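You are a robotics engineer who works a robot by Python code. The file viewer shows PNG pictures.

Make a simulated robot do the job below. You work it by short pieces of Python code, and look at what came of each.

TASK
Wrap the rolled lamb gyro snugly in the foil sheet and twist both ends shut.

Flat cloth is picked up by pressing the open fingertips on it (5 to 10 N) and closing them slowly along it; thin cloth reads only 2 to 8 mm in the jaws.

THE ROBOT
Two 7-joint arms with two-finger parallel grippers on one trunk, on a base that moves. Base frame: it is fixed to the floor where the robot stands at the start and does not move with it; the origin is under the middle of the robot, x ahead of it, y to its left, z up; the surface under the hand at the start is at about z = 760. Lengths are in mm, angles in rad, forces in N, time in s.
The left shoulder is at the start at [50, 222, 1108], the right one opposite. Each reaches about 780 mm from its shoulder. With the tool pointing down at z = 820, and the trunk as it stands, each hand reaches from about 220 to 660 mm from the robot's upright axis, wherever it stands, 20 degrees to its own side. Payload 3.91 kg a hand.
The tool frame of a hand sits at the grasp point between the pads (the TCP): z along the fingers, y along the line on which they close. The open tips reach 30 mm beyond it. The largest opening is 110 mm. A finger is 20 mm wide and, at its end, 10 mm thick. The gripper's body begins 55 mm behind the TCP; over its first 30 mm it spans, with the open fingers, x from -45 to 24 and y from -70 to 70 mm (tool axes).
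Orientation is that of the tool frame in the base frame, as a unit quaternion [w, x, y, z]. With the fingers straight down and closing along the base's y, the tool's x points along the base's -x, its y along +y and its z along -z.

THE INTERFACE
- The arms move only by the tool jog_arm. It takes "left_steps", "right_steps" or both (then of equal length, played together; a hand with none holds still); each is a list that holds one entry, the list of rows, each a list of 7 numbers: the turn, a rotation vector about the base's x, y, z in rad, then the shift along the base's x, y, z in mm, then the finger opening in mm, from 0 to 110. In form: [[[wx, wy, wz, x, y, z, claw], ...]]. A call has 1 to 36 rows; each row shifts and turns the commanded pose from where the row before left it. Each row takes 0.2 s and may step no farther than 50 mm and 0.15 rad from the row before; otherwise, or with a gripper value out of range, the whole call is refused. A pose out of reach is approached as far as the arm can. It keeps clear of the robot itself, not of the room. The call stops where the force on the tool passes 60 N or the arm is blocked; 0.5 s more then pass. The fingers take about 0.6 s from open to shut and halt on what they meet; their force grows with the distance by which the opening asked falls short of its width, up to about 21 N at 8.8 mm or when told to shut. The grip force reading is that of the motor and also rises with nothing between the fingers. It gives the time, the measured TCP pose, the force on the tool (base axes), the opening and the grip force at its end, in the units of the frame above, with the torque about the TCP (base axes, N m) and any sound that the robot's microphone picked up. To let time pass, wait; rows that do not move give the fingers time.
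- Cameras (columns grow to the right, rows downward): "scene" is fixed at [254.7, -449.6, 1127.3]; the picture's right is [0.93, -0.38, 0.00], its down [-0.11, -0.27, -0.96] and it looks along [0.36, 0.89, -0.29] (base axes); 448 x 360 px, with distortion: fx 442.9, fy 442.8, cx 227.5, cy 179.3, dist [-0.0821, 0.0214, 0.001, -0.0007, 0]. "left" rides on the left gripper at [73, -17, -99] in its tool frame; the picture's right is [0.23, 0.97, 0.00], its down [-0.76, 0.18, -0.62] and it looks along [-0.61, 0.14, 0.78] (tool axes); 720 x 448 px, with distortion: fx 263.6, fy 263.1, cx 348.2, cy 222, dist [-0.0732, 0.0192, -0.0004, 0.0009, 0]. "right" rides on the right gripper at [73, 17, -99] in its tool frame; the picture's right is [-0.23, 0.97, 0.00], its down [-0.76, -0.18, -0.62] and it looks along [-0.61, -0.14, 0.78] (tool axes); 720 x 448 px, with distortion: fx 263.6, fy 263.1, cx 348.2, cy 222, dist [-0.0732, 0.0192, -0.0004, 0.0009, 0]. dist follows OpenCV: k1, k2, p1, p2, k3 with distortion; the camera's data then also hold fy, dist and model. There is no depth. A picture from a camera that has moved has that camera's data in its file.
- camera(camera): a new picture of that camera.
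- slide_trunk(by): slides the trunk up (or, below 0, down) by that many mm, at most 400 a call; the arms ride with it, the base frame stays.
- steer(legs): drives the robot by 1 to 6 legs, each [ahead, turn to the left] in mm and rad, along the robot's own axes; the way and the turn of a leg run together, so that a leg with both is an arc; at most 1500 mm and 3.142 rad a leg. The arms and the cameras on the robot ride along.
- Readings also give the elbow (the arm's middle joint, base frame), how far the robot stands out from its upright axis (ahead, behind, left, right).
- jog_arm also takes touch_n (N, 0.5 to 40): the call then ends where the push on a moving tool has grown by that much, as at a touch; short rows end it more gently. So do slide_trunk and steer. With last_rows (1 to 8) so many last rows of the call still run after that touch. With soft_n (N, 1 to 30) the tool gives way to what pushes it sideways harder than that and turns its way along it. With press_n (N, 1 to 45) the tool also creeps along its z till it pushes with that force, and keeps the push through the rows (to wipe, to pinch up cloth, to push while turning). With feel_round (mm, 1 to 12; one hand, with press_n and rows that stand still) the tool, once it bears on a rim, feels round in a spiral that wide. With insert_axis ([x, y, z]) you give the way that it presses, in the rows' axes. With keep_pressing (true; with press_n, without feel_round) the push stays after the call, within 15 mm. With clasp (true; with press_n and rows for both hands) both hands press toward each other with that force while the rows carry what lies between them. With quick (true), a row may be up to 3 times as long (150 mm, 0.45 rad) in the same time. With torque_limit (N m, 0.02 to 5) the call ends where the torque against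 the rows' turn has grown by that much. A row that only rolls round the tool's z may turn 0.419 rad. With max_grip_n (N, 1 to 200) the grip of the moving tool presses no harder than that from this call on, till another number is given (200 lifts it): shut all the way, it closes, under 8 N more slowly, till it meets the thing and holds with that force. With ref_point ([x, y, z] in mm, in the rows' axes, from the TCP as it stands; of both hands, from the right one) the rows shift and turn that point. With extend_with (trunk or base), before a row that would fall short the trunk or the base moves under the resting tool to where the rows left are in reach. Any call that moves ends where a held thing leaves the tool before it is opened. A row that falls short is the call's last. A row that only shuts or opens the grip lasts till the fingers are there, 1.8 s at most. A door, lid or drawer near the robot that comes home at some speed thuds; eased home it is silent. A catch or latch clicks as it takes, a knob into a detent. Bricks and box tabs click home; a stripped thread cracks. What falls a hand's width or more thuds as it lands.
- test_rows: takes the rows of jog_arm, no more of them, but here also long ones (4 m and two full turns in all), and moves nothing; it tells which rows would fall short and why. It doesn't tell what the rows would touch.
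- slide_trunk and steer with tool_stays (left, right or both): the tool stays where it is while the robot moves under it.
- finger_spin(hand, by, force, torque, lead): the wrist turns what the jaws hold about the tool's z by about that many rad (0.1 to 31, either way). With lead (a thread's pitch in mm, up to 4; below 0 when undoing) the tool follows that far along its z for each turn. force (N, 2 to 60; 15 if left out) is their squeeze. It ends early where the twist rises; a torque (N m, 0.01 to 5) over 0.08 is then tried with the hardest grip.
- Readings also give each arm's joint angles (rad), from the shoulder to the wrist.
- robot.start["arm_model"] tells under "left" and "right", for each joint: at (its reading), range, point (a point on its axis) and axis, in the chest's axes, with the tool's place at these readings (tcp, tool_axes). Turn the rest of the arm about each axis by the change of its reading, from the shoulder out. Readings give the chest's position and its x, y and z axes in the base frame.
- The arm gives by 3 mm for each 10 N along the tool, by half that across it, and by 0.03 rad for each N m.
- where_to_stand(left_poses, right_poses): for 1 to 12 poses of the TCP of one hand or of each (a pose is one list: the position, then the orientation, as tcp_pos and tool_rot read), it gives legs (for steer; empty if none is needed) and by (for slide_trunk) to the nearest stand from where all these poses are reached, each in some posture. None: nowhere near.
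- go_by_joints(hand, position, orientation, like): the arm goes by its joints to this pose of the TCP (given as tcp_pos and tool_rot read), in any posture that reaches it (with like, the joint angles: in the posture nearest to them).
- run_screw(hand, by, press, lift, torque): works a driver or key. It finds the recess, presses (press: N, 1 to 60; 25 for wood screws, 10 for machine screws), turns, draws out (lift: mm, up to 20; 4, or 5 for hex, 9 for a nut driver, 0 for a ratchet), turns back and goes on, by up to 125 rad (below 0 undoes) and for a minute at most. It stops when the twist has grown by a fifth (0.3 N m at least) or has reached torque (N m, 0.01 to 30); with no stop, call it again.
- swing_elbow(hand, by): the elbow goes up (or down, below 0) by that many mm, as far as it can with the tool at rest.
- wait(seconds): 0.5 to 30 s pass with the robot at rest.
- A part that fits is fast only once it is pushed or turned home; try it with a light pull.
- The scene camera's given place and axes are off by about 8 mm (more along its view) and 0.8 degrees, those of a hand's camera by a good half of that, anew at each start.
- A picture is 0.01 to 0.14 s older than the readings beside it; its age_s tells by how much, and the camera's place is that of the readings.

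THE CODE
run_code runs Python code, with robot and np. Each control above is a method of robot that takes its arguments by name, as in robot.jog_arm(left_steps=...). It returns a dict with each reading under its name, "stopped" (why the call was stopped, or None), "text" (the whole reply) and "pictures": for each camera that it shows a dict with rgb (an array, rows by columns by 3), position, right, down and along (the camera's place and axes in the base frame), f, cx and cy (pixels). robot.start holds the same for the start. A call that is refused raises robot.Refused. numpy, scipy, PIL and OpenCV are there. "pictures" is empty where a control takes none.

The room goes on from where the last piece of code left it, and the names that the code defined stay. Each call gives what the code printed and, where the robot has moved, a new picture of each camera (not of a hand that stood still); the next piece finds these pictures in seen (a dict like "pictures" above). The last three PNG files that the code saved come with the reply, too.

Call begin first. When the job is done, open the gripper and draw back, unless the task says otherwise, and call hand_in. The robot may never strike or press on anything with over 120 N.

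Request:
begin()

```text
The code runs in /workdir/runs/start0.
time: 0.0
left_tcp_pos: [352.1, 196.2, 1056.3]
left_tool_rot: [0.0, -0.001, 1.0, 0.0]
left_force: [0.5, 1.1, 0.4]
left_torque: [-0.01, 0.01, -0.02]
left_finger_gap: 110.0
left_grip_force: 0.1
left_joint angles: [1.869, 0.925, -1.419, 2.068, 1.923, -1.819, 1.203]
left_elbow: [233.9, 449.4, 1167.6]
right_tcp_pos: [463.8, -48.1, 1062.2]
right_tool_rot: [0.0, 0.0, 1.0, 0.0]
right_force: [-0.3, 0.5, -0.3]
right_torque: [-0.04, 0.02, 0.04]
right_finger_gap: 109.9
right_grip_force: 0.0
right_joint angles: [1.77, 0.302, -1.372, 1.415, -1.417, 1.852, -1.986]
right_elbow: [333.1, -292.7, 1170.5]
trunk travel left (down, up): [-350.0, 132.0]
robot x, y, heading: [3.2, 0.8, -0.003]
stands out: [508.0, 293.0, 510.0, 358.0]
chest position: [0.4, -0.5, 1107.2]
chest axes: [[1.0, 0.0, 0.0], [0.0, 1.0, 0.0], [0.0, 0.0, 1.0]]
at 0 s; pictures: scene, right, left
```

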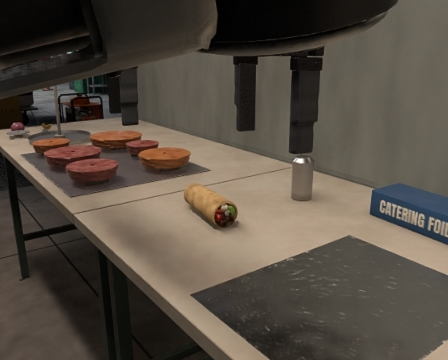

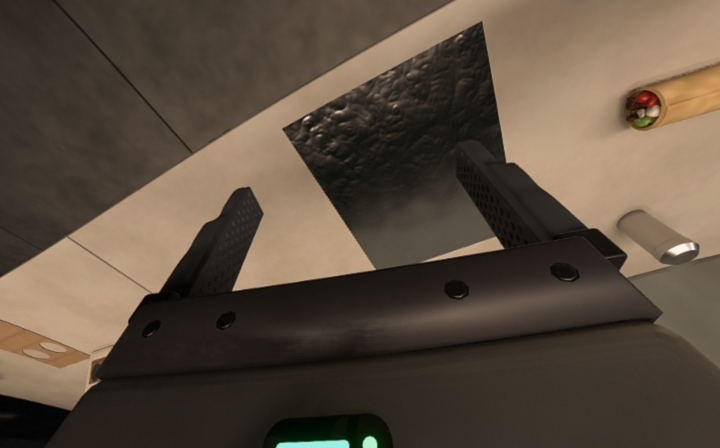

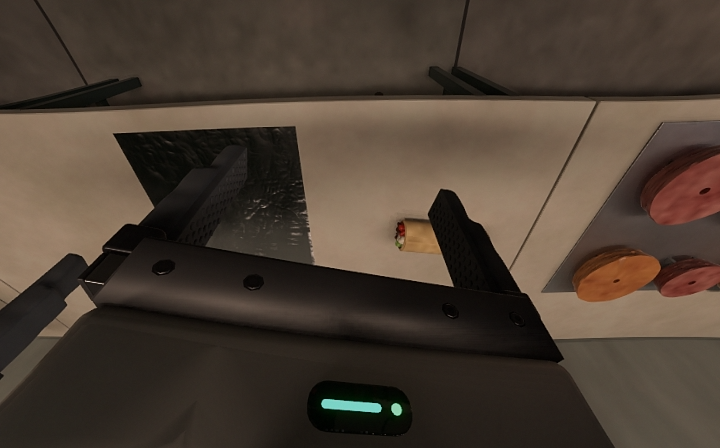

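```python
import numpy as np, cv2, json
from PIL import Image
from scipy.spatial.transform import Rotation as R
S=robot.start
print(S.keys())
for k,v in S['pictures'].items():
    print(k,{a:(b if a!='rgb' else b.shape) for a,b in v.items()})
print(S['arm_model'])
def up(p,name,box=None,s=3,gain=1.0):
    im=p['rgb']
    if gain!=1.0:
        im=(255*(im/255.)**(1/gain)).astype(np.uint8)
    im=Image.fromarray(im)
    if box: im=im.crop(box)
    im=im.resize((int(im.width*s),int(im.height*s)),Image.BICUBIC)
    im.save(name)
up(S['pictures']['scene'],'s.png',s=3)
up(S['pictures']['right'],'r.png',s=2)
up(S['pictures']['left'],'l.png',s=2)
```

```text
dict_keys(['stopped', 'text', 'time', 'left_tcp_pos', 'left_tool_rot', 'left_force', 'left_torque', 'left_finger_gap', 'left_grip_force', 'left_joint angles', 'left_elbow', 'right_tcp_pos', 'right_tool_rot', 'right_force', 'right_torque', 'right_finger_gap', 'right_grip_force', 'right_joint angles', 'right_elbow', 'trunk travel left (down, up)', 'robot x, y, heading', 'stands out', 'chest position', 'chest axes', 'pictures', 'arm_model'])
scene {'position': array([ 254.7, -449.6, 1127.3]), 'right': array([ 0.9256, -0.3786,  0.    ]), 'down': array([-0.1094, -0.2674, -0.9574]), 'along': array([ 0.3625,  0.8861, -0.2889]), 'f': 442.9, 'cx': 227.5, 'cy': 179.3, 'fy': 442.8, 'dist': array([-0.0821,  0.0214,  0.001 , -0.0007,  0.    ]), 'model': 'radial', 'age_s': 0.098, 'rgb': (360, 448, 3)}
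right {'position': array([ 388.2,  -31.4, 1160.3]), 'right': array([2.267e-01, 9.740e-01, 7.000e-04]), 'down': array([ 0.7619, -0.1777,  0.6228]), 'along': array([ 0.6067, -0.1407, -0.7824]), 'f': 263.6, 'cx': 348.2, 'cy': 222.0, 'fy': 263.1, 'dist': array([-0.0732,  0.0192, -0.0004,  0.0009,  0.    ]), 'model': 'radial', 'age_s': 0.08, 'rgb': (448, 720, 3)}
left {'position': array([ 278.3,  179.3, 1156.4]), 'right': array([-2.280e-01,  9.737e-01, -4.000e-04]), 'down': array([0.7613, 0.1785, 0.6234]), 'along': array([ 0.6071,  0.1418, -0.7819]), 'f': 263.6, 'cx': 348.2, 'cy': 222.0, 'fy': 263.1, 'dist': array([-0.0732,  0.0192, -0.0004,  0.0009,  0.    ]), 'model': 'radial', 'age_s': 0.07, 'rgb': (448, 720, 3)}
{'left': {'at': [1.8689, 0.92433, -1.41895, 2.06839, 1.92388, -1.81933, 1.20323], 'range': [[-1.15192, 2.96706], [-0.40143, 2.56563], [-2.56563, 2.56563], [0.03491, 2.51327], [-2.86234, 2.86234], [-2.00713, 2.00713], [-3.00197, 3.00197]], 'point': [[50.0, 157.8, 0.0], [50.0, 222.2, 0.0], [101.4, 293.5, 15.8], [235.6, 447.9, 60.2], [284.6, 372.9, 89.6], [352.9, 195.8, 137.8], [352.9, 195.8, 82.8]], 'axis': [[0.0, -1.0, 0.0], [-0.2937, 0.0, 0.9559], [-0.5758, -0.7982, -0.1769], [0.4057, -0.0911, -0.9094], [-0.3489, 0.9042, -0.2462], [-0.933, -0.36, 0.0], [-0.0001, 0.0002, 1.0]], 'slides': [False, False, False, False, False, False, False], 'tcp': [352.9, 195.8, -52.2], 'tool_axes': [[-1.0, -0.0006, -0.0001], [-0.0006, 1.0, -0.0002], [0.0001, -0.0002, -1.0]]}, 'right': {'at': [1.76959, 0.30247, -1.37148, 1.41633, -1.41651, 1.85232, -1.98653], 'range': [[-1.15192, 2.96706], [-0.40143, 2.56563], [-2.56563, 2.56563], [0.03491, 2.51327], [-2.86234, 2.86234], [-2.00713, 2.00713], [-3.00197, 3.00197]], 'point': [[50.0, -157.8, 0.0], [50.0, -222.2, 0.0], [133.5, -248.8, 16.8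], [333.4, -292.2, 61.2], [386.9, -220.0, 89.7], [463.0, -47.9, 144.1], [463.0, -47.9, 89.1]], 'axis': [[0.0, -1.0, 0.0], [0.1975, 0.0, -0.9803], [0.9358, -0.2979, 0.1886], [-0.2515, -0.1891, 0.9492], [0.3882, 0.8787, 0.2779], [-0.9147, 0.4041, 0.0001], [-0.0001, 0.0, -1.0]], 'slides': [False, False, False, False, False, False, False], 'tcp': [462.9, -47.9, -45.9], 'tool_axes': [[-1.0, 0.0002, 0.0001], [0.0002, 1.0, 0.0], [-0.0001, 0.0, -1.0]]}}
at 0 s; pictures: s.png, r.png, l.png
```

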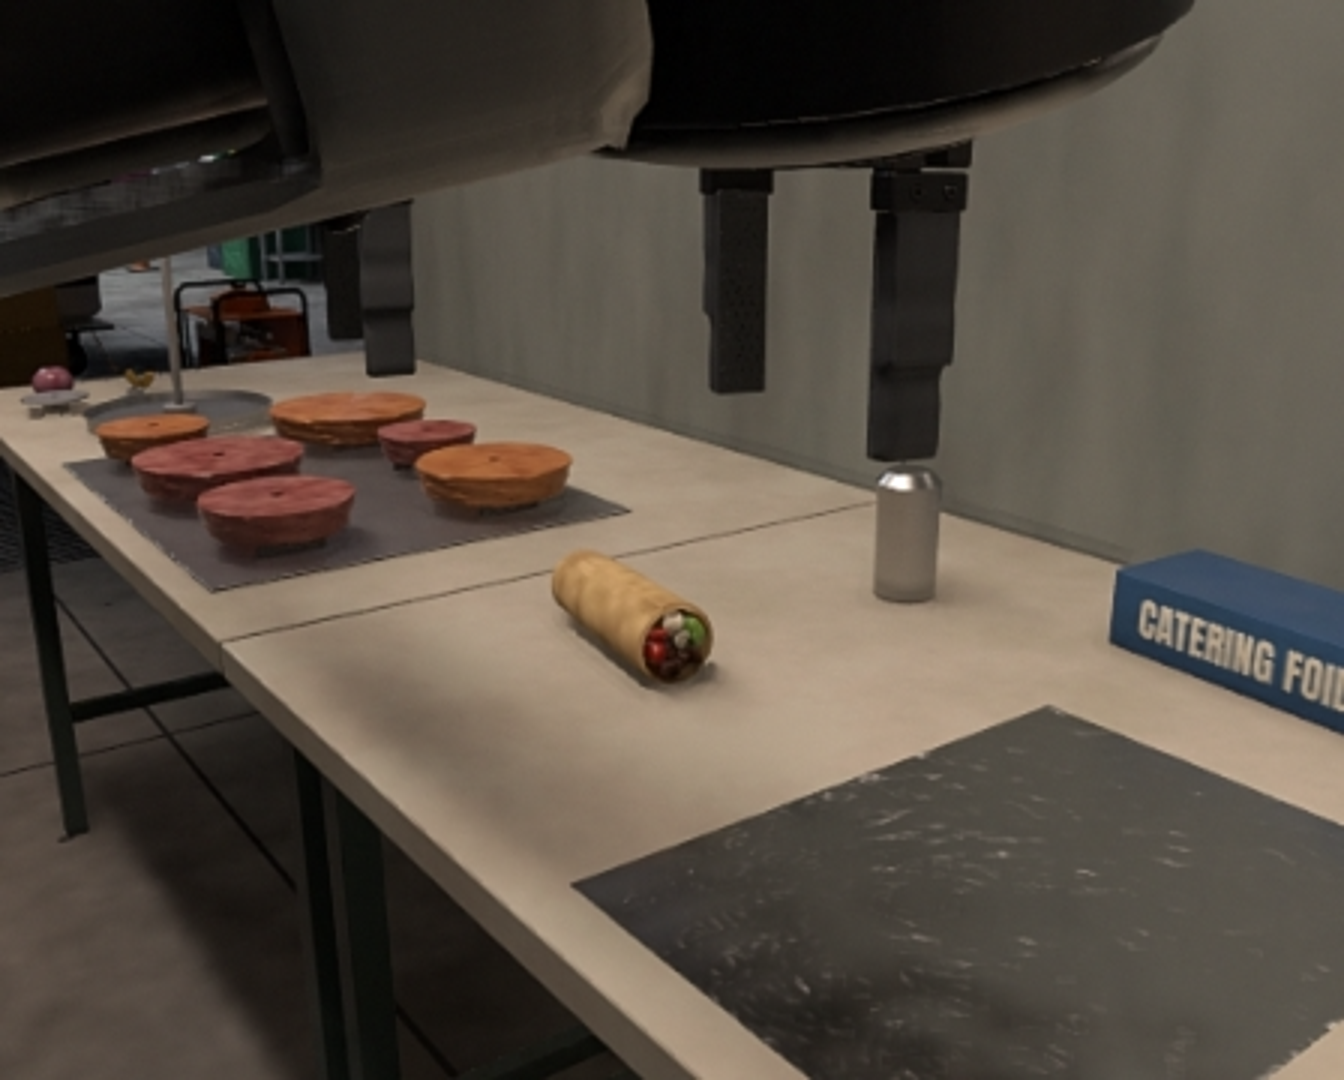

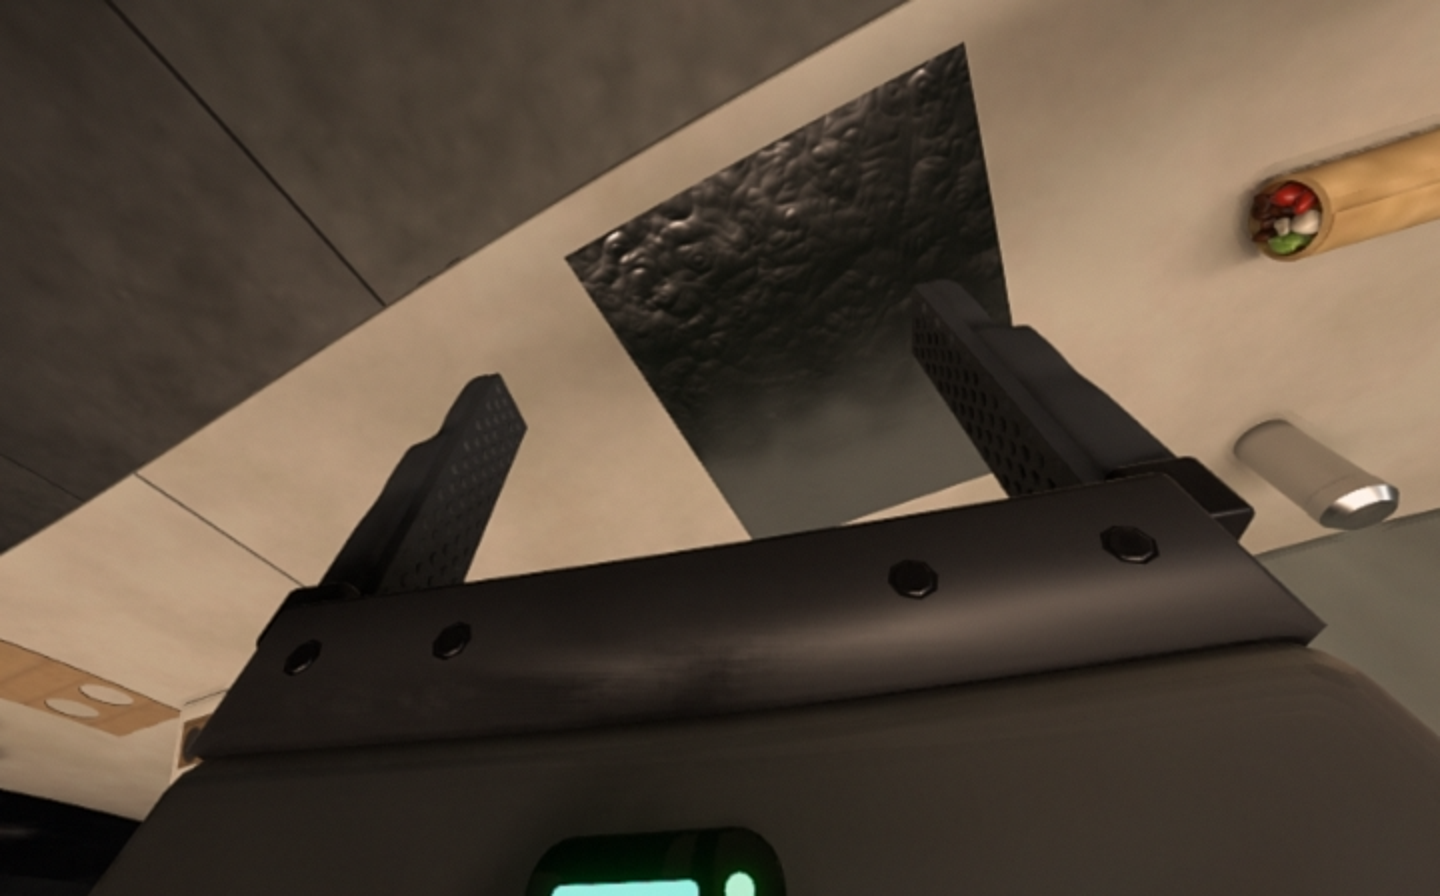

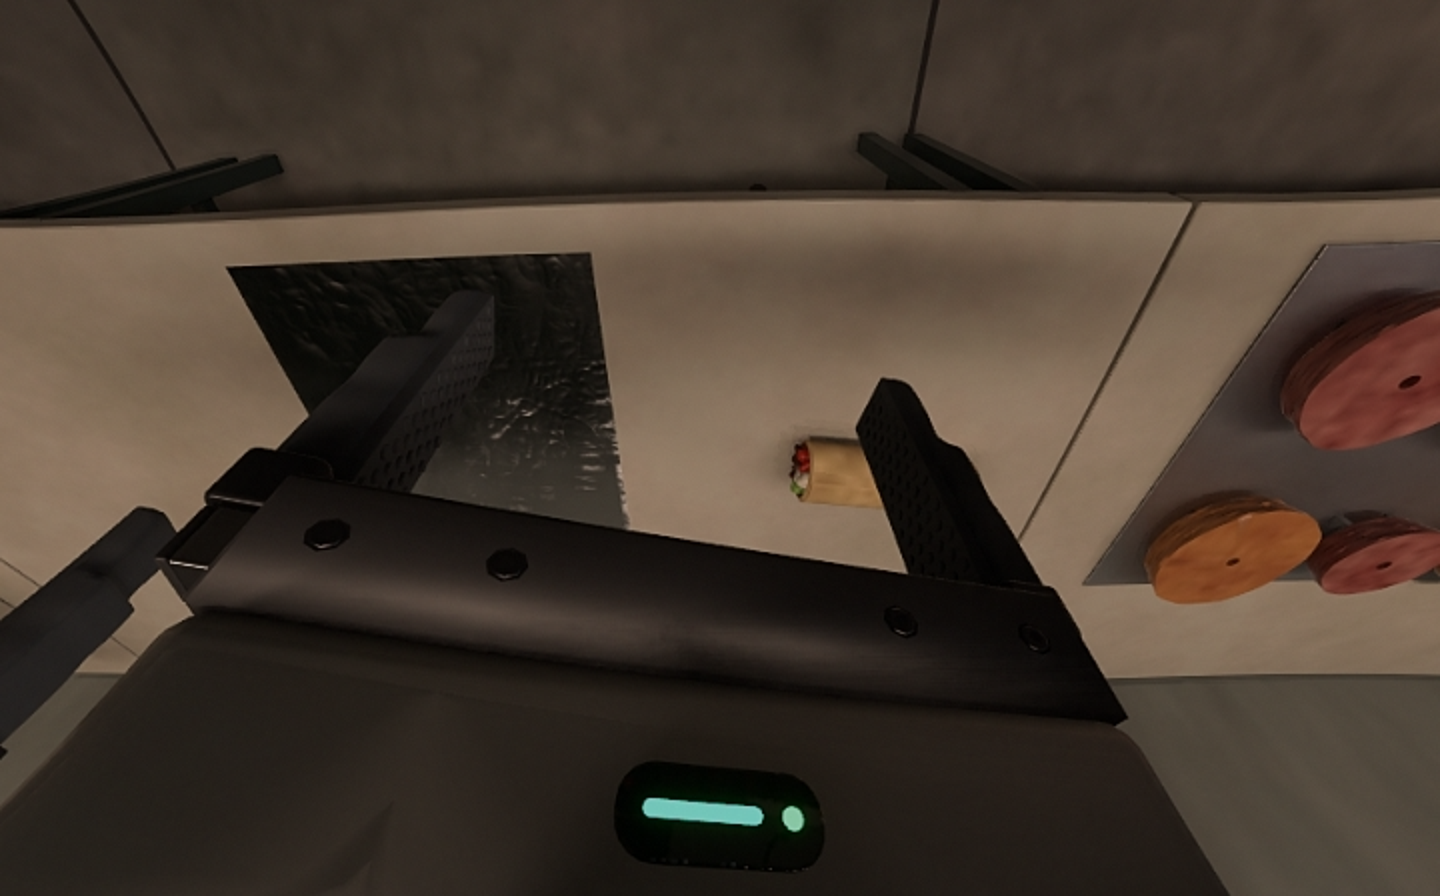

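```python
def Kof(p): return np.array([[p['f'],0,p['cx']],[0,p['fy'],p['cy']],[0,0,1.]])
def ray(p,u,v):
    x=cv2.undistortPointsIter(np.array([[[u,v]]],float),Kof(p),np.array(p['dist']),None,None,(3,100,1e-9))[0,0]
    d=x[0]*p['right']+x[1]*p['down']+p['along']
    return np.array(p['position'],float),d/np.linalg.norm(d)
def onz(p,u,v,z=760):
    o,d=ray(p,u,v); return o+d*(z-o[2])/d[2]
def proj(p,P):
    P=np.atleast_2d(np.array(P,float))-p['position']
    M=np.array([p['right'],p['down'],p['along']])
    c=P@M.T
    uv,_=cv2.projectPoints(c,np.zeros(3),np.zeros(3),Kof(p),np.array(p['dist']))
    return uv[:,0]
def tri(*obs):
    A=np.zeros((3,3));b=np.zeros(3);rs=[]
    for p,u,v in obs:
        o,d=ray(p,u,v);M=np.eye(3)-np.outer(d,d);A+=M;b+=M@o;rs.append((o,M))
    X=np.linalg.solve(A,b)
    return X,[round(float(np.linalg.norm(M@(X-o))),1) for o,M in rs]
np.set_printoptions(precision=1,suppress=True)
P0=S['pictures'];s,r,l=P0['scene'],P0['right'],P0['left']
print('near-left',tri((s,572/3,885/3),(r,964/2,42/2),(l,591/2,252/2)))
print('near-right',tri((r,565/2,258/2),(l,227/2,267/2)))
for n,p,u,v in [('NL s',s,572/3,885/3),('NL r',r,482,21),('NL l',l,591/2,126),('NR r',r,565/2,129),('NR l',l,227/2,267/2),('FL s',s,1048/3,705/3),('far edge r',r,420,262),('far edge r',r,494,237),('right edge r',r,375,270),('table edge l',l,350,99),('table edge l',l,100,110),('box s',s,1112/3,643/3),('box s',s,1343/3,730/3),('shaker',s,905/3,592/3)]:
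    print(n,onz(p,u,v))
print('gyro open end',tri((s,677/3,645/3),(r,1290/2,217/2),(l,803/2,470/2)))
print(onz(s,677/3,645/3,785),onz(s,582/3,582/3,785))
```

```text
near-left (array([426.6, 131.5, 757.1]), [3.7, 2.4, 1.5])
near-right (array([ 502.4, -163.8,  747.4]), [0.7, 0.7])
NL s [429.  126.5 760. ]
NL r [424.2 131.4 760. ]
NL l [424.  131.7 760. ]
NR r [ 498.2 -160.1  760. ]
NR l [ 496.1 -153.   760. ]
FL s [796.7 219.6 760. ]
far edge r [846.   26.3 760. ]
far edge r [806.5 182.6 760. ]
right edge r [849.  -75.7 760. ]
table edge l [368.1 202.7 760. ]
table edge l [ 461.3 -162.6  760. ]
box s [914.2 295.8 760. ]
box s [952.2 109.  760. ]
shaker [829.7 459.4 760. ]
gyro open end (array([573.5, 351.2, 789.3]), [4.3, 4.0, 2.3])
[581.8 360.2 785. ] [563.  517.3 785. ]
at 0 s; pictures: none, as the robot has not moved
```

```python
import time
ST=dict(S)
def q2R(q): return R.from_quat([q[1],q[2],q[3],q[0]])
def R2q(Rr):
    q=Rr.as_quat(); return [float(q[3]),float(q[0]),float(q[1]),float(q[2])]
def upd(res):
    for k,v in res.items():
        if k not in('pictures',): ST[k]=v
    return res
def pos(h): return np.array(ST[h+'_tcp_pos'],float)
def rot(h): return q2R(ST[h+'_tool_rot'])
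GAP={'left':110.,'right':110.}
TH=np.radians(14.3)
RT=R.from_euler('z',TH)
def W(p): return RT.apply(np.array(p,float))      # table -> base
def T(p): return RT.inv().apply(np.array(p,float))
DOWN=R.from_matrix(np.array([[-1,0,0],[0,1,0],[0,0,-1.]]).T)
def ori(z,y):
    "tool orientation from tool z and y given in table axes"
    z=np.array(z,float);z/=np.linalg.norm(z);y=np.array(y,float);y-=z*(y@z);y/=np.linalg.norm(y)
    return RT*R.from_matrix(np.array([np.cross(y,z),y,z]).T)
def show(h=None):
    for k in ([h] if h else ['left','right']):
        M=(RT.inv()*rot(k)).as_matrix()
        print(k,'T',T(pos(k)),'z',np.round(M[:,2],2).tolist(),'y',np.round(M[:,1],2).tolist(),'gap',ST[k+'_finger_gap'],'gf',ST[k+'_grip_force'],'F',T(ST[k+'_force']),'tq',ST[k+'_torque'],'q',np.round(ST[k+'_joint angles'],2).tolist())
    if ST.get('stopped'): print('STOPPED',ST['stopped'])
def nsteps(p0,R0,p1,R1,smm,srad):
    return max(1,int(np.ceil(np.linalg.norm(p1-p0)/smm)),int(np.ceil((R1*R0.inv()).magnitude()/srad)))
def seg(p0,R0,p1,R1,g0,g1,n):
    w=(R1*R0.inv()).as_rotvec()/n; d=(p1-p0)/n
    return [[*map(float,w),*map(float,d),float(g0+(g1-g0)*(i+1)/n)] for i in range(n)]
def play(rows,**kw):
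    n=len(next(iter(rows.values())));res=None
    for i in range(0,n,36):
        a={h+'_steps':[r[i:i+36]] for h,r in rows.items()}
        res=upd(robot.jog_arm(**a,**kw))
        for h,r in rows.items(): GAP[h]=r[min(n,i+36)-1][6]
        if res['stopped']:
            print('stopped:',res['stopped']);break
    return res
def mv(left=None,right=None,smm=35,srad=0.12,n=None,**kw):
    "targets: (pos in table frame or None, Rot or None, gap or None)"
    tg={h:t for h,t in(('left',left),('right',right)) if t is not None}
    D={}
    for h,t in tg.items():
        t=list(t)+[None]*(3-len(t))
        D[h]=(pos(h),rot(h),pos(h) if t[0] is None else W(t[0]),rot(h) if t[1] is None else t[1],GAP[h],GAP[h] if t[2] is None else t[2])
    N=max(nsteps(*d[:4],smm,srad) for d in D.values())
    if n: N=max(N,n)
    return play({h:seg(*d,N) for h,d in D.items()},**kw)
def cam(c):
    r=robot.camera(camera=c); return r['pictures'][c]
def tilt(a):  # tool down, tips leaning ahead by a degrees
    a=np.radians(a); return ori([np.sin(a),0,-np.cos(a)],[0,1,0])
show()
res=mv(left=([570,260,1000],tilt(-15)),right=([590,-140,1100],tilt(-20)))
print(res['text'])
show()
```

```text
left T [ 389.7  103.2 1056.3] z [0.0, 0.0, -1.0] y [0.25, 0.97, 0.0] gap 110.0 gf 0.1 F [0.8 0.9 0.4] tq [-0.01, 0.01, -0.02] q [1.87, 0.92, -1.42, 2.07, 1.92, -1.82, 1.2]
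right T [ 437.5 -161.2 1062.2] z [0.0, 0.0, -1.0] y [0.25, 0.97, 0.0] gap 109.9 gf 0.0 F [-0.2  0.6 -0.3] tq [-0.04, 0.02, 0.04] q [1.77, 0.3, -1.37, 1.42, -1.42, 1.85, -1.99]
time: 1.6
left_tcp_pos: [438.5, 316.7, 1022.0]
left_tool_rot: [-0.082, -0.075, 0.994, -0.011]
left_force: [0.9, 0.2, 0.0]
left_torque: [0.0, 0.02, 0.0]
left_finger_gap: 110.0
left_grip_force: 0.1
left_joint angles: [1.751, 1.002, -1.491, 1.571, 1.796, -1.915, 0.771]
left_elbow: [225.7, 460.8, 1139.2]
right_tcp_pos: [537.2, -18.7, 1083.0]
right_tool_rot: [-0.093, -0.065, 0.993, -0.013]
right_force: [-0.7, -0.2, -0.1]
right_torque: [0.05, -0.01, 0.02]
right_finger_gap: 109.9
right_grip_force: 0.1
right_joint angles: [1.88, -0.246, -1.639, 0.248, -1.292, 2.005, -2.74]
right_elbow: [320.8, -133.1, 1191.2]
right hand out of reach, approached as far as the arm can: row 5 (row 5: joint 6 at its end (1 is at the shoulder); short by 15.0 mm and 0.035 rad)
left joints allow a turn about the tool's z of: [3.665, -2.269]
right joints allow a turn about the tool's z of: [5.76, -0.175]
trunk travel left (down, up): [-350.0, 132.0]
robot x, y, heading: [3.2, 0.7, -0.003]
stands out: [624.0, 293.0, 524.0, 293.0]
chest position: [0.6, -1.3, 1106.3]
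chest axes: [[1.0, -0.0001, 0.0001], [0.0001, 1.0, 0.0005], [-0.0001, -0.0005, 1.0]]
left T [ 503.1  198.6 1022. ] z [-0.16, 0.01, -0.99] y [0.1, 1.0, -0.01] gap 110.0 gf 0.1 F [ 0.9 -0.   0. ] tq [0.0, 0.02, 0.0] q [1.75, 1.0, -1.49, 1.57, 1.8, -1.92, 0.77]
right T [ 515.9 -150.8 1083. ] z [-0.19, 0.01, -0.98] y [0.12, 0.99, -0.01] gap 109.9 gf 0.1 F [-0.7 -0.  -0.1] tq [0.05, -0.01, 0.02] q [1.88, -0.25, -1.64, 0.25, -1.29, 2.0, -2.74]
at 2 s; pictures: scene, right, left
```

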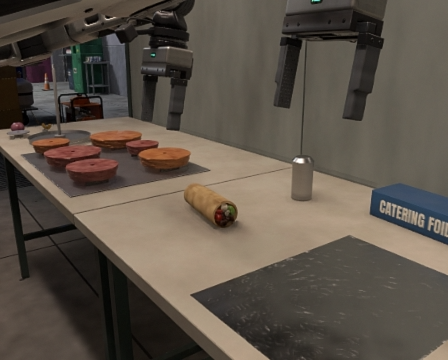

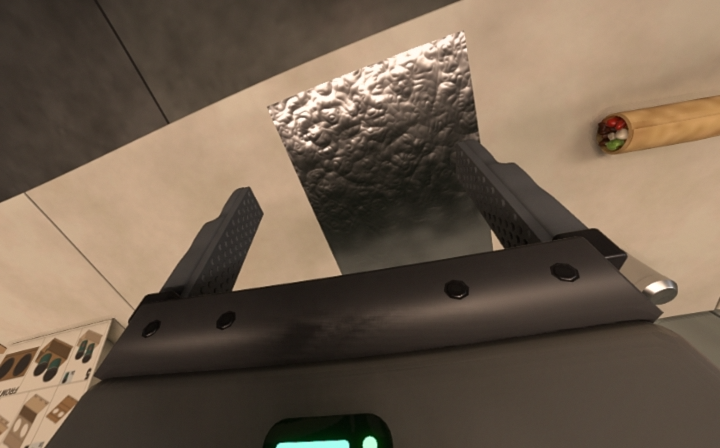

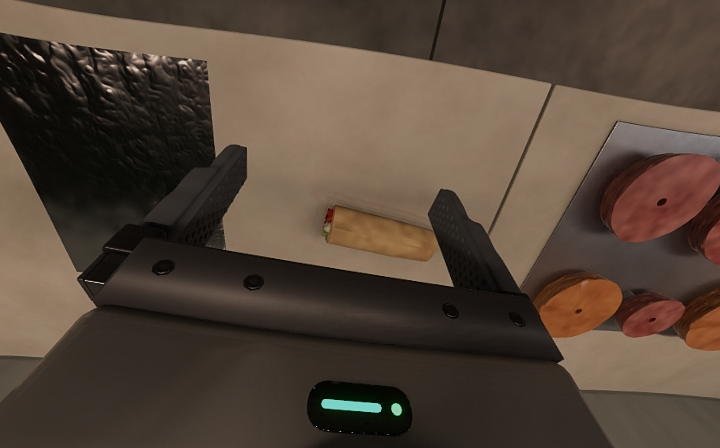

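```python
res=mv(left=([450,220,1000],tilt(10)),right=([450,-130,1020],tilt(10)))
show()
res=upd(robot.steer(legs=[[0,0.252],[60,0]]))
print(res['text'])
show()
res=mv(left=([570,270,980],tilt(12)),right=([520,-140,1060],tilt(12)))
show()
```

```text
left T [449.  219.2 997.8] z [0.18, -0.0, -0.98] y [-0.0, 1.0, -0.0] gap 110.0 gf 0.0 F [0.1 0.8 0. ] tq [-0.01, -0.04, -0.02] q [1.73, 1.33, -1.46, 2.12, 1.58, -1.68, 1.04]
right T [ 453.1 -128.3 1020.3] z [0.18, -0.0, -0.98] y [0.0, 1.0, -0.0] gap 109.9 gf 0.0 F [ 0.9 -0.2 -0.2] tq [-0.01, 0.01, 0.0] q [1.86, 0.29, -1.62, 1.54, -1.45, 1.52, -2.14]
time: 5.0
left_tcp_pos: [347.1, 421.0, 997.6]
left_tool_rot: [0.085, -0.245, 0.965, 0.022]
left_force: [0.4, -0.1, 0.1]
left_torque: [-0.02, 0.01, 0.01]
left_finger_gap: 110.0
left_grip_force: 0.1
left_joint angles: [1.724, 1.325, -1.457, 2.115, 1.587, -1.686, 1.038]
left_elbow: [68.5, 537.4, 1122.3]
right_tcp_pos: [516.1, 117.2, 1019.4]
right_tool_rot: [0.086, -0.245, 0.966, 0.021]
right_force: [0.6, -0.2, 0.0]
right_torque: [-0.01, 0.02, -0.01]
right_finger_gap: 109.9
right_grip_force: 0.1
right_joint angles: [1.857, 0.288, -1.614, 1.539, -1.447, 1.524, -2.138]
right_elbow: [446.4, -185.8, 1187.3]
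trunk travel left (down, up): [-349.0, 133.0]
robot x, y, heading: [56.6, 14.2, 0.249]
stands out: [507.0, 293.0, 570.0, 345.0]
chest position: [56.5, 14.5, 1107.6]
chest axes: [[0.9694, 0.2454, -0.0004], [-0.2454, 0.9694, 0.0], [0.0003, 0.0001, 1.0]]
left T [440.3 322.2 997.6] z [0.17, 0.04, -0.98] y [-0.25, 0.97, 0.0] gap 110.0 gf 0.1 F [ 0.4 -0.2  0.1] tq [-0.02, 0.01, 0.01] q [1.72, 1.32, -1.46, 2.12, 1.59, -1.69, 1.04]
right T [ 529.1  -13.9 1019.4] z [0.17, 0.04, -0.98] y [-0.24, 0.97, -0.0] gap 109.9 gf 0.1 F [ 0.5 -0.3  0. ] tq [-0.01, 0.02, -0.01] q [1.86, 0.29, -1.61, 1.54, -1.45, 1.52, -2.14]
left T [570.7 272.  981.2] z [0.2, 0.0, -0.98] y [-0.0, 1.0, 0.0] gap 110.0 gf 0.0 F [ 0.7 -0.4 -0.9] tq [-0.02, -0.02, 0.0] q [1.66, 0.92, -1.5, 1.64, 1.5, -1.56, 0.72]
right T [ 518.8 -138.1 1062.8] z [0.21, 0.0, -0.98] y [0.0, 1.0, 0.0] gap 109.9 gf 0.0 F [0.  0.1 0.4] tq [0.02, -0.02, 0.0] q [1.95, 0.65, -1.58, 1.75, -1.42, 1.63, -2.04]
at 6 s; pictures: scene, right, left
```

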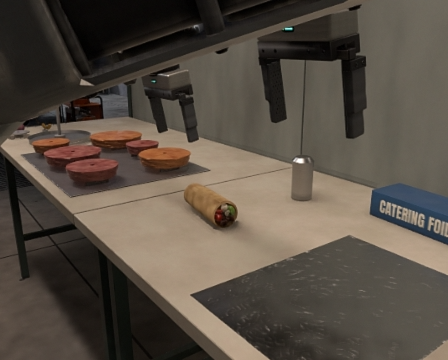

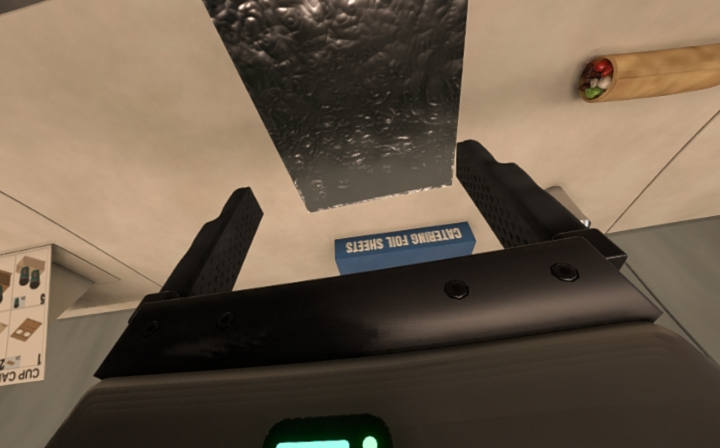

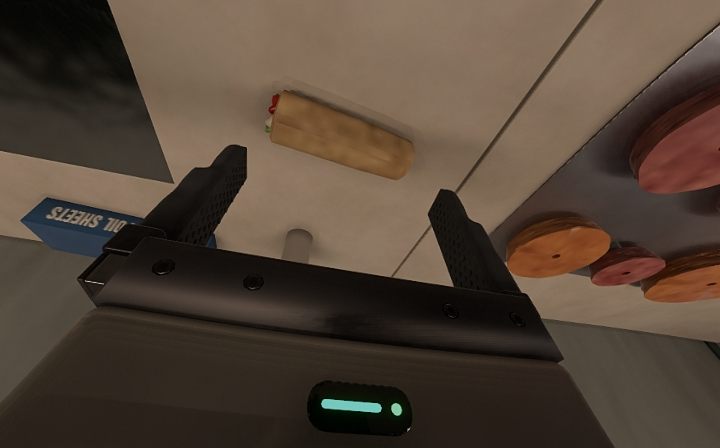

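```python
def ortho(p,name,u=(350,900),v=(-350,450),z=760,s=1.6,gain=1.3,grid=50,ret=False):
    H=int((u[1]-u[0])*s);Wd=int((v[1]-v[0])*s)
    U,V=np.meshgrid(u[1]-np.arange(H)/s,v[1]-np.arange(Wd)/s,indexing='ij')
    P=RT.apply(np.stack([U.ravel(),V.ravel(),np.full(U.size,z)],1))-p['position']
    c=P@np.array([p['right'],p['down'],p['along']]).T
    x=c[:,0]/c[:,2];y=c[:,1]/c[:,2];r2=x*x+y*y;k1,k2,p1,p2,k3=p['dist']
    f=1+k1*r2+k2*r2**2
    xd=x*f+2*p1*x*y+p2*(r2+2*x*x);yd=y*f+p1*(r2+2*y*y)+2*p2*x*y
    mx=(p['f']*xd+p['cx']);my=(p['fy']*yd+p['cy']);mx[c[:,2]<=0]=-9
    im=cv2.remap(p['rgb'],mx.reshape(H,Wd).astype(np.float32),my.reshape(H,Wd).astype(np.float32),cv2.INTER_CUBIC)
    im=(255*(im/255.)**(1/gain)).astype(np.uint8)
    if grid:
        ov=im.copy()
        for a in range(int(np.ceil(u[0]/grid))*grid,u[1],grid):
            yy=int((u[1]-a)*s);cv2.line(ov,(0,yy),(Wd,yy),(0,255,255),1);cv2.putText(im,str(a),(2,yy-2),0,0.45,(255,255,0),1);cv2.putText(ov,str(a),(2,yy-2),0,0.45,(255,255,0),1)
        for b in range(int(np.ceil(v[0]/grid))*grid,v[1],grid):
            xx=int((v[1]-b)*s);cv2.line(ov,(xx,0),(xx,H),(0,255,255),1);cv2.putText(im,str(b),(xx+2,12),0,0.45,(255,255,0),1);cv2.putText(ov,str(b),(xx+2,12),0,0.45,(255,255,0),1)
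        im=cv2.addWeighted(im,0.75,ov,0.25,0)
    if ret: return im
    Image.fromarray(im).save(name)
P1=dict(seen)
ortho(P1['right'],'a.png',u=(350,1000))
ortho(P0['right'],'b.png',u=(350,1000))
ortho(P1['left'],'c.png',u=(550,780),v=(150,420),z=786,s=4,grid=20)
```

```text
at 6 s; pictures: a.png, b.png, c.png
```

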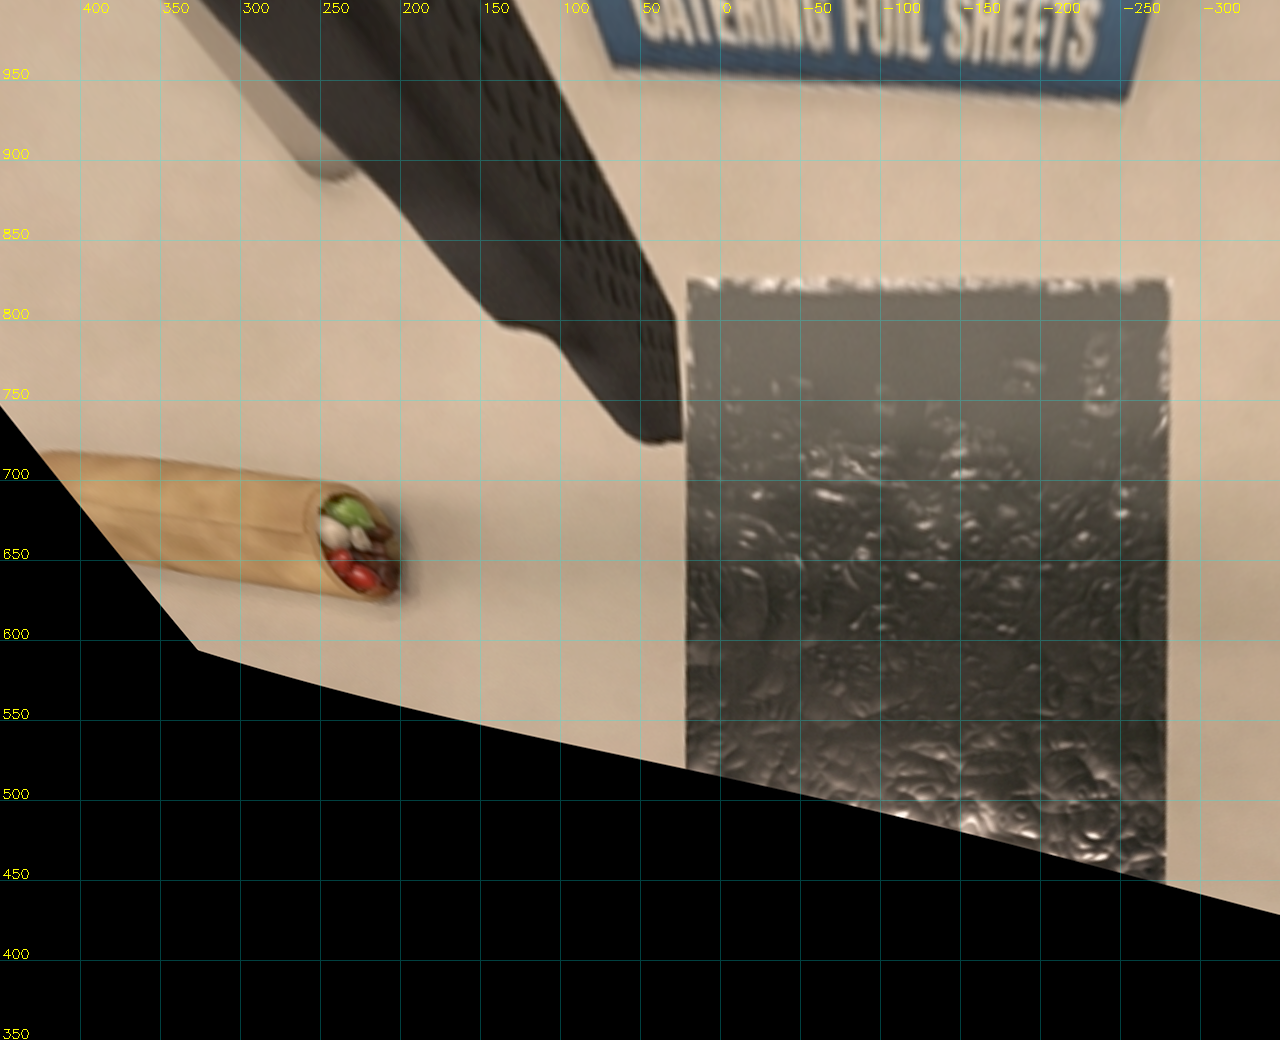

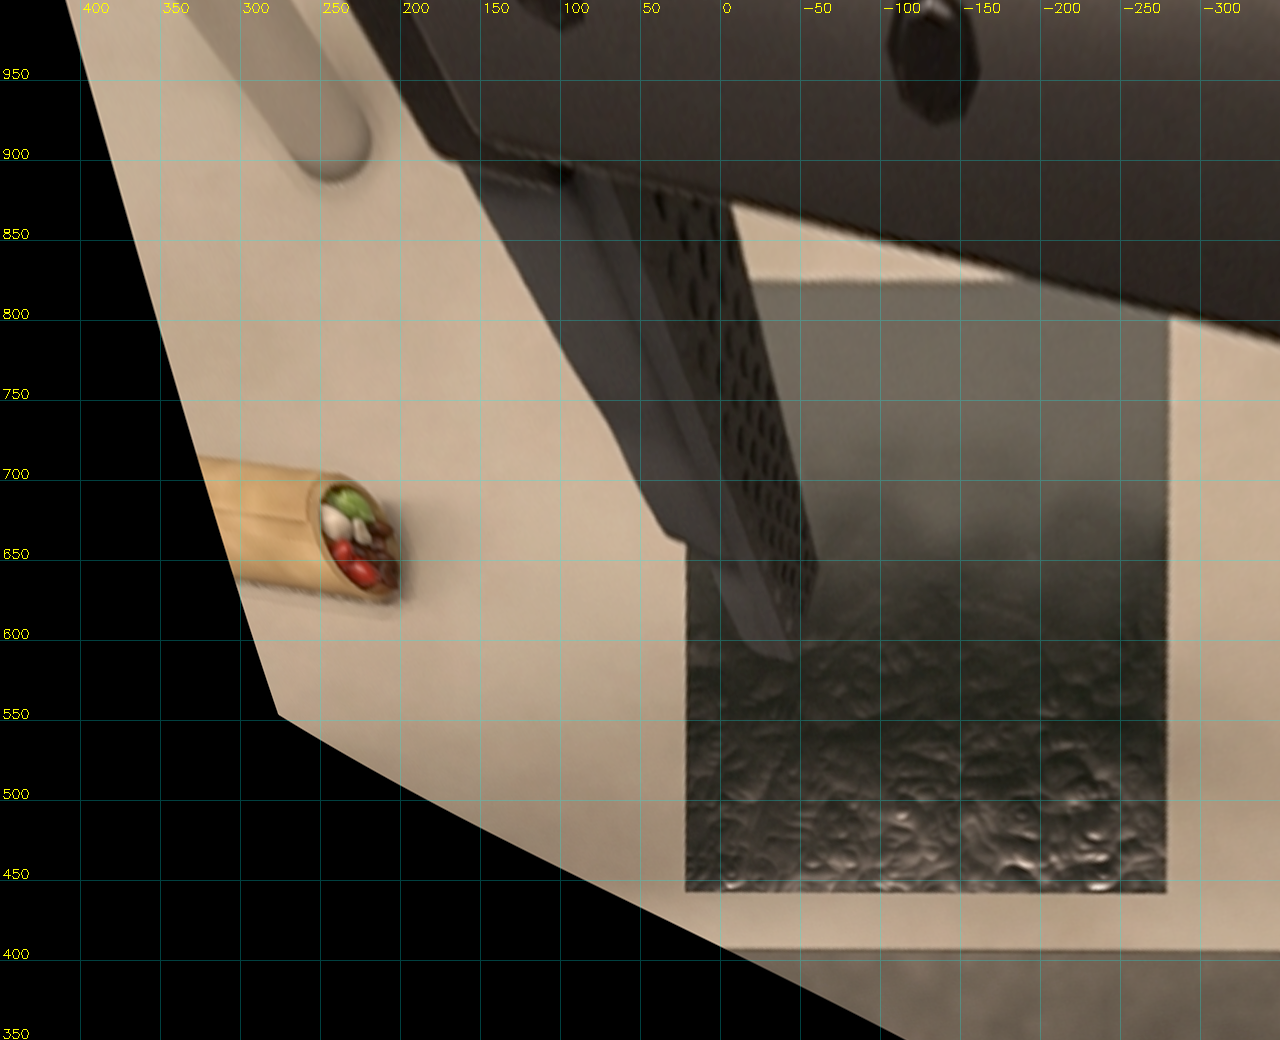

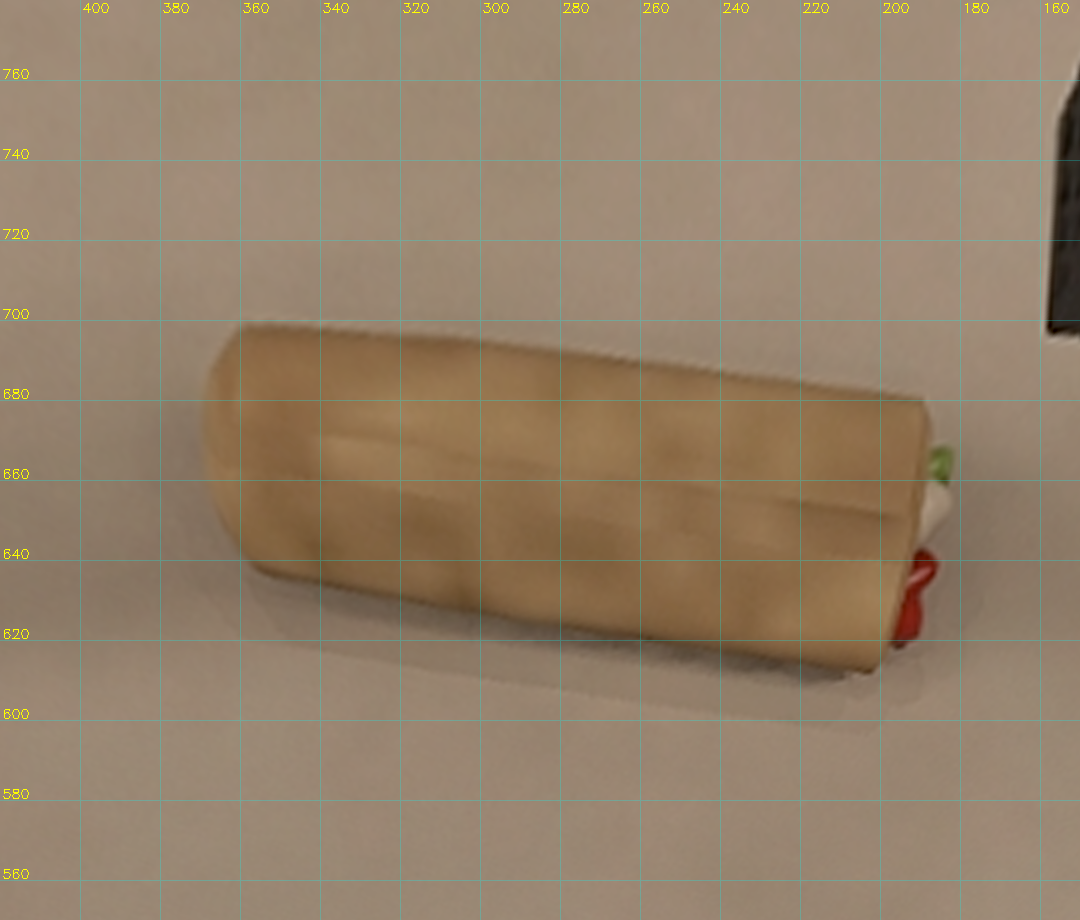

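```python
t0=time.time()
res=mv(left=([520,130,960],ori([0.1,-0.35,-1],[0,1,0])),right=([634,-129,830],tilt(0)))
show()
res=mv(right=([634,-129,802],tilt(0)))
res=mv(right=([634,-129,782],tilt(0)),smm=2,touch_n=2)
print(res['text']);show();print(time.time()-t0)
```

```text
left T [515.  129.4 960.3] z [0.09, -0.33, -0.94] y [0.03, 0.94, -0.33] gap 110.0 gf 0.0 F [-0.1 -0.5 -0.3] tq [0.02, -0.03, 0.02] q [1.51, 0.81, -1.41, 1.83, 1.66, -1.36, 1.0]
right T [ 632.9 -129.7  825.7] z [-0.0, -0.0, -1.0] y [-0.01, 1.0, -0.0] gap 109.9 gf 0.0 F [-0.1  0.1 -0.1] tq [0.0, -0.06, -0.01] q [1.47, 0.27, -1.75, 0.92, -1.52, 1.35, -2.5]
stopped: stopped in row 9 (right hand): the force on the tool changed by as much as was asked; the commanded pose now lies on the row's line, as far along as the tool got
time: 11.4
left_tcp_pos: [465.8, 252.6, 958.9]
left_tool_rot: [0.069, -0.115, 0.978, -0.16]
left_force: [-0.4, -0.8, 0.3]
left_torque: [0.0, 0.0, -0.03]
left_finger_gap: 110.0
left_grip_force: 0.1
left_joint angles: [1.511, 0.808, -1.408, 1.826, 1.658, -1.36, 0.995]
left_elbow: [216.0, 490.7, 1101.2]
right_tcp_pos: [646.6, 31.8, 789.9]
right_tool_rot: [0.001, -0.123, 0.992, 0.0]
right_force: [0.0, -0.6, 0.7]
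right_torque: [0.03, 0.01, 0.02]
right_finger_gap: 109.9
right_grip_force: 0.1
right_joint angles: [1.407, 0.239, -1.761, 0.852, -1.543, 1.292, -2.515]
right_elbow: [452.2, -167.6, 1061.3]
right joints allow a turn about the tool's z of: [5.411, -0.349]
trunk travel left (down, up): [-353.0, 129.0]
robot x, y, heading: [56.9, 14.3, 0.249]
stands out: [623.0, 293.0, 489.0, 342.0]
chest position: [56.9, 13.8, 1112.3]
chest axes: [[0.9694, 0.2455, 0.0], [-0.2455, 0.9694, 0.0], [0.0, 0.0, 1.0]]
stopped in row 9 (right hand): the force on the tool changed by as much as was asked; the commanded pose now lies on the row's line, as far along as the tool got
left T [513.8 129.7 958.9] z [0.09, -0.33, -0.94] y [0.03, 0.94, -0.33] gap 110.0 gf 0.1 F [-0.6 -0.7  0.3] tq [0.0, 0.0, -0.03] q [1.51, 0.81, -1.41, 1.83, 1.66, -1.36, 1.0]
right T [ 634.4 -128.9  789.9] z [0.0, -0.0, -1.0] y [0.0, 1.0, -0.0] gap 109.9 gf 0.1 F [-0.1 -0.6  0.7] tq [0.03, 0.01, 0.02] q [1.41, 0.24, -1.76, 0.85, -1.54, 1.29, -2.52]
STOPPED stopped in row 9 (right hand): the force on the tool changed by as much as was asked; the commanded pose now lies on the row's line, as far along as the tool got
22.753532886505127
at 11 s; pictures: scene, right, left
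```

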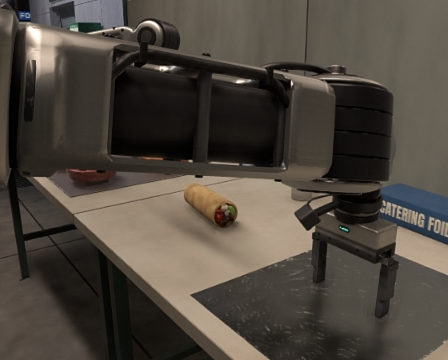

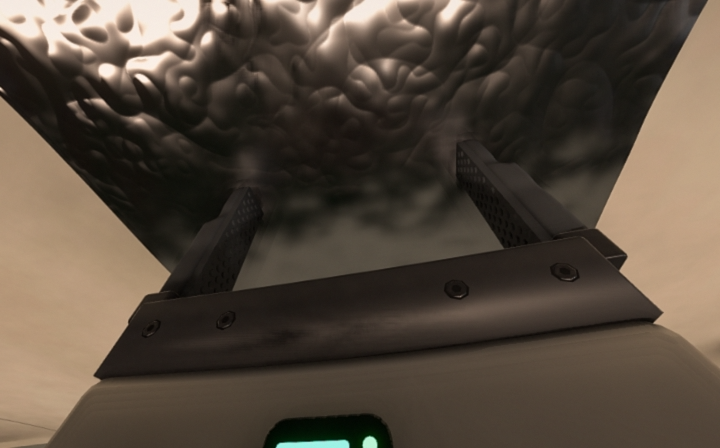

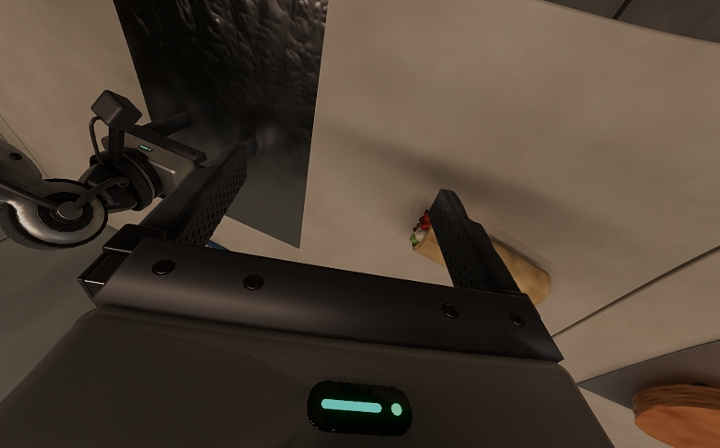

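```python
t0=time.time()
rows=[[0,0,0,0,0,0,110]]*4+[[0,0,-np.radians(15)/6,0,0,0,110]]*6+[[0,0,0,0,0,0,110]]*2
res=play({'right':rows},press_n=4)
show('right');print(time.time()-t0)
ortho(cam('scene'),'a.png',u=(350,900))
```

```text
right T [ 634.5 -128.9  789.8] z [0.01, -0.0, -1.0] y [0.26, 0.96, 0.0] gap 109.9 gf 0.0 F [-0.2  0.6  4.3] tq [-0.01, 0.06, 0.09] q [1.41, 0.24, -1.76, 0.86, -1.55, 1.29, -2.25]
25.32582378387451
at 14 s; pictures: scene, right, a.png
```

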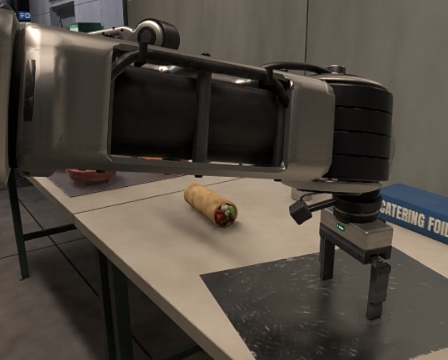

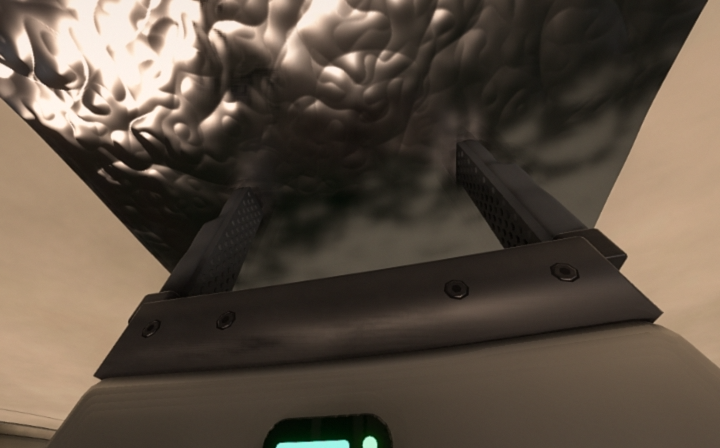

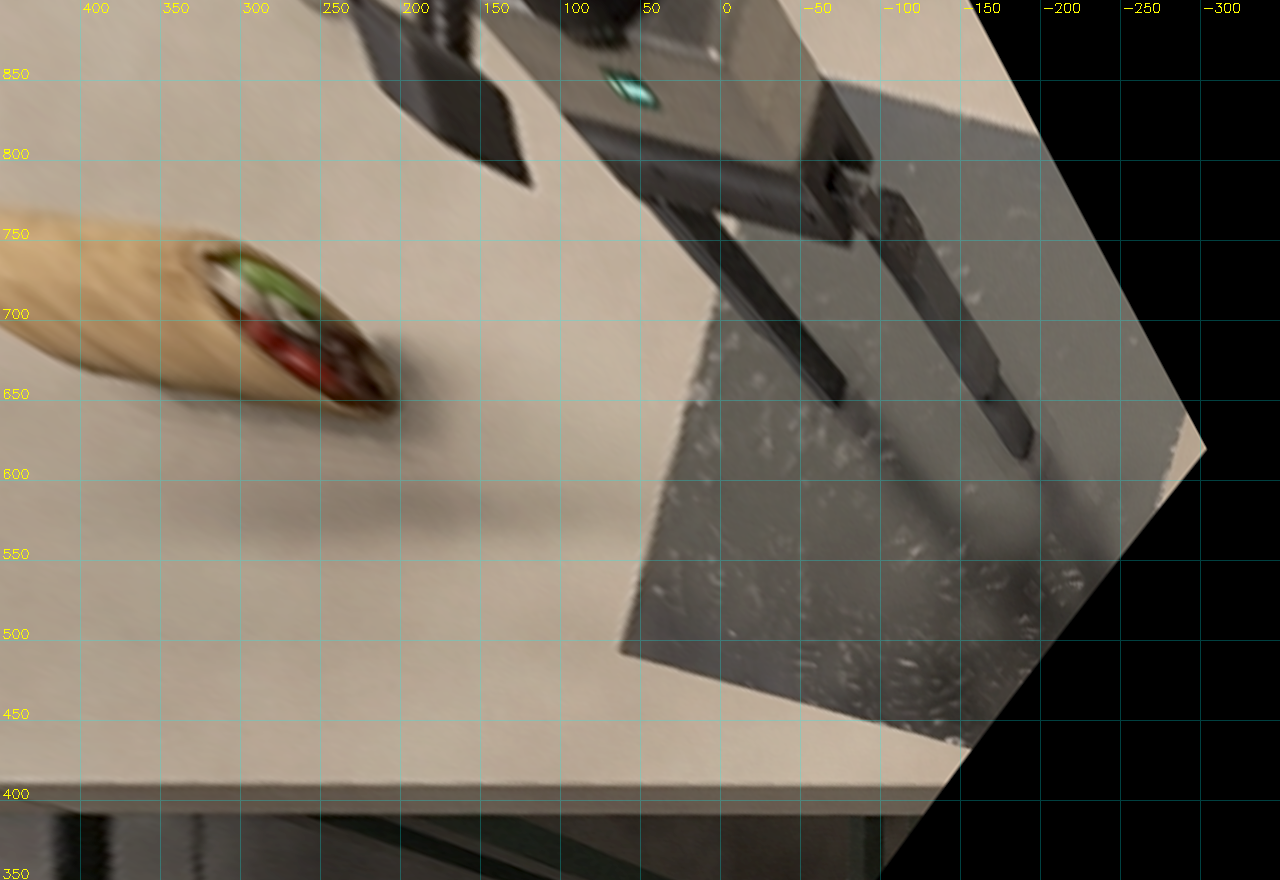

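```python
t0=time.time()
res=mv(left=([560,290,960],ori([0.05,-0.3,-1],[0,1,0])))
Z=[0,0,0,0,0,0,110]
rows=[Z]*1+[[0,0,-np.radians(75)/15,0,0,0,110]]*15+[Z]
res=play({'right':rows},press_n=4)
show('right')
d=W([-70,99,0])
rows=[[0,0,0,d[0]/12,d[1]/12,0,110]]*12+[Z]
res=play({'right':rows},press_n=4)
show('right');print(time.time()-t0)
ortho(cam('scene'),'a.png',u=(350,900))
ortho(cam('left'),'b.png',u=(350,900))
```

```text
right T [ 634.5 -129.2  789.8] z [-0.0, -0.0, -1.0] y [1.0, -0.0, -0.0] gap 109.8 gf 0.0 F [ 0.1 -0.   5. ] tq [0.0, 0.02, 0.05] q [1.38, 0.23, -1.74, 0.82, -1.57, 1.29, -0.96]
right T [564.5 -29.5 791.8] z [-0.0, -0.0, -1.0] y [1.0, -0.0, -0.0] gap 109.8 gf 0.1 F [0.8 0.1 4.3] tq [-0.03, 0.17, 0.01] q [1.4, 0.16, -1.78, 1.14, -1.64, 1.29, -0.56]
95.20379948616028
at 22 s; pictures: scene, right, left, a.png, b.png
```

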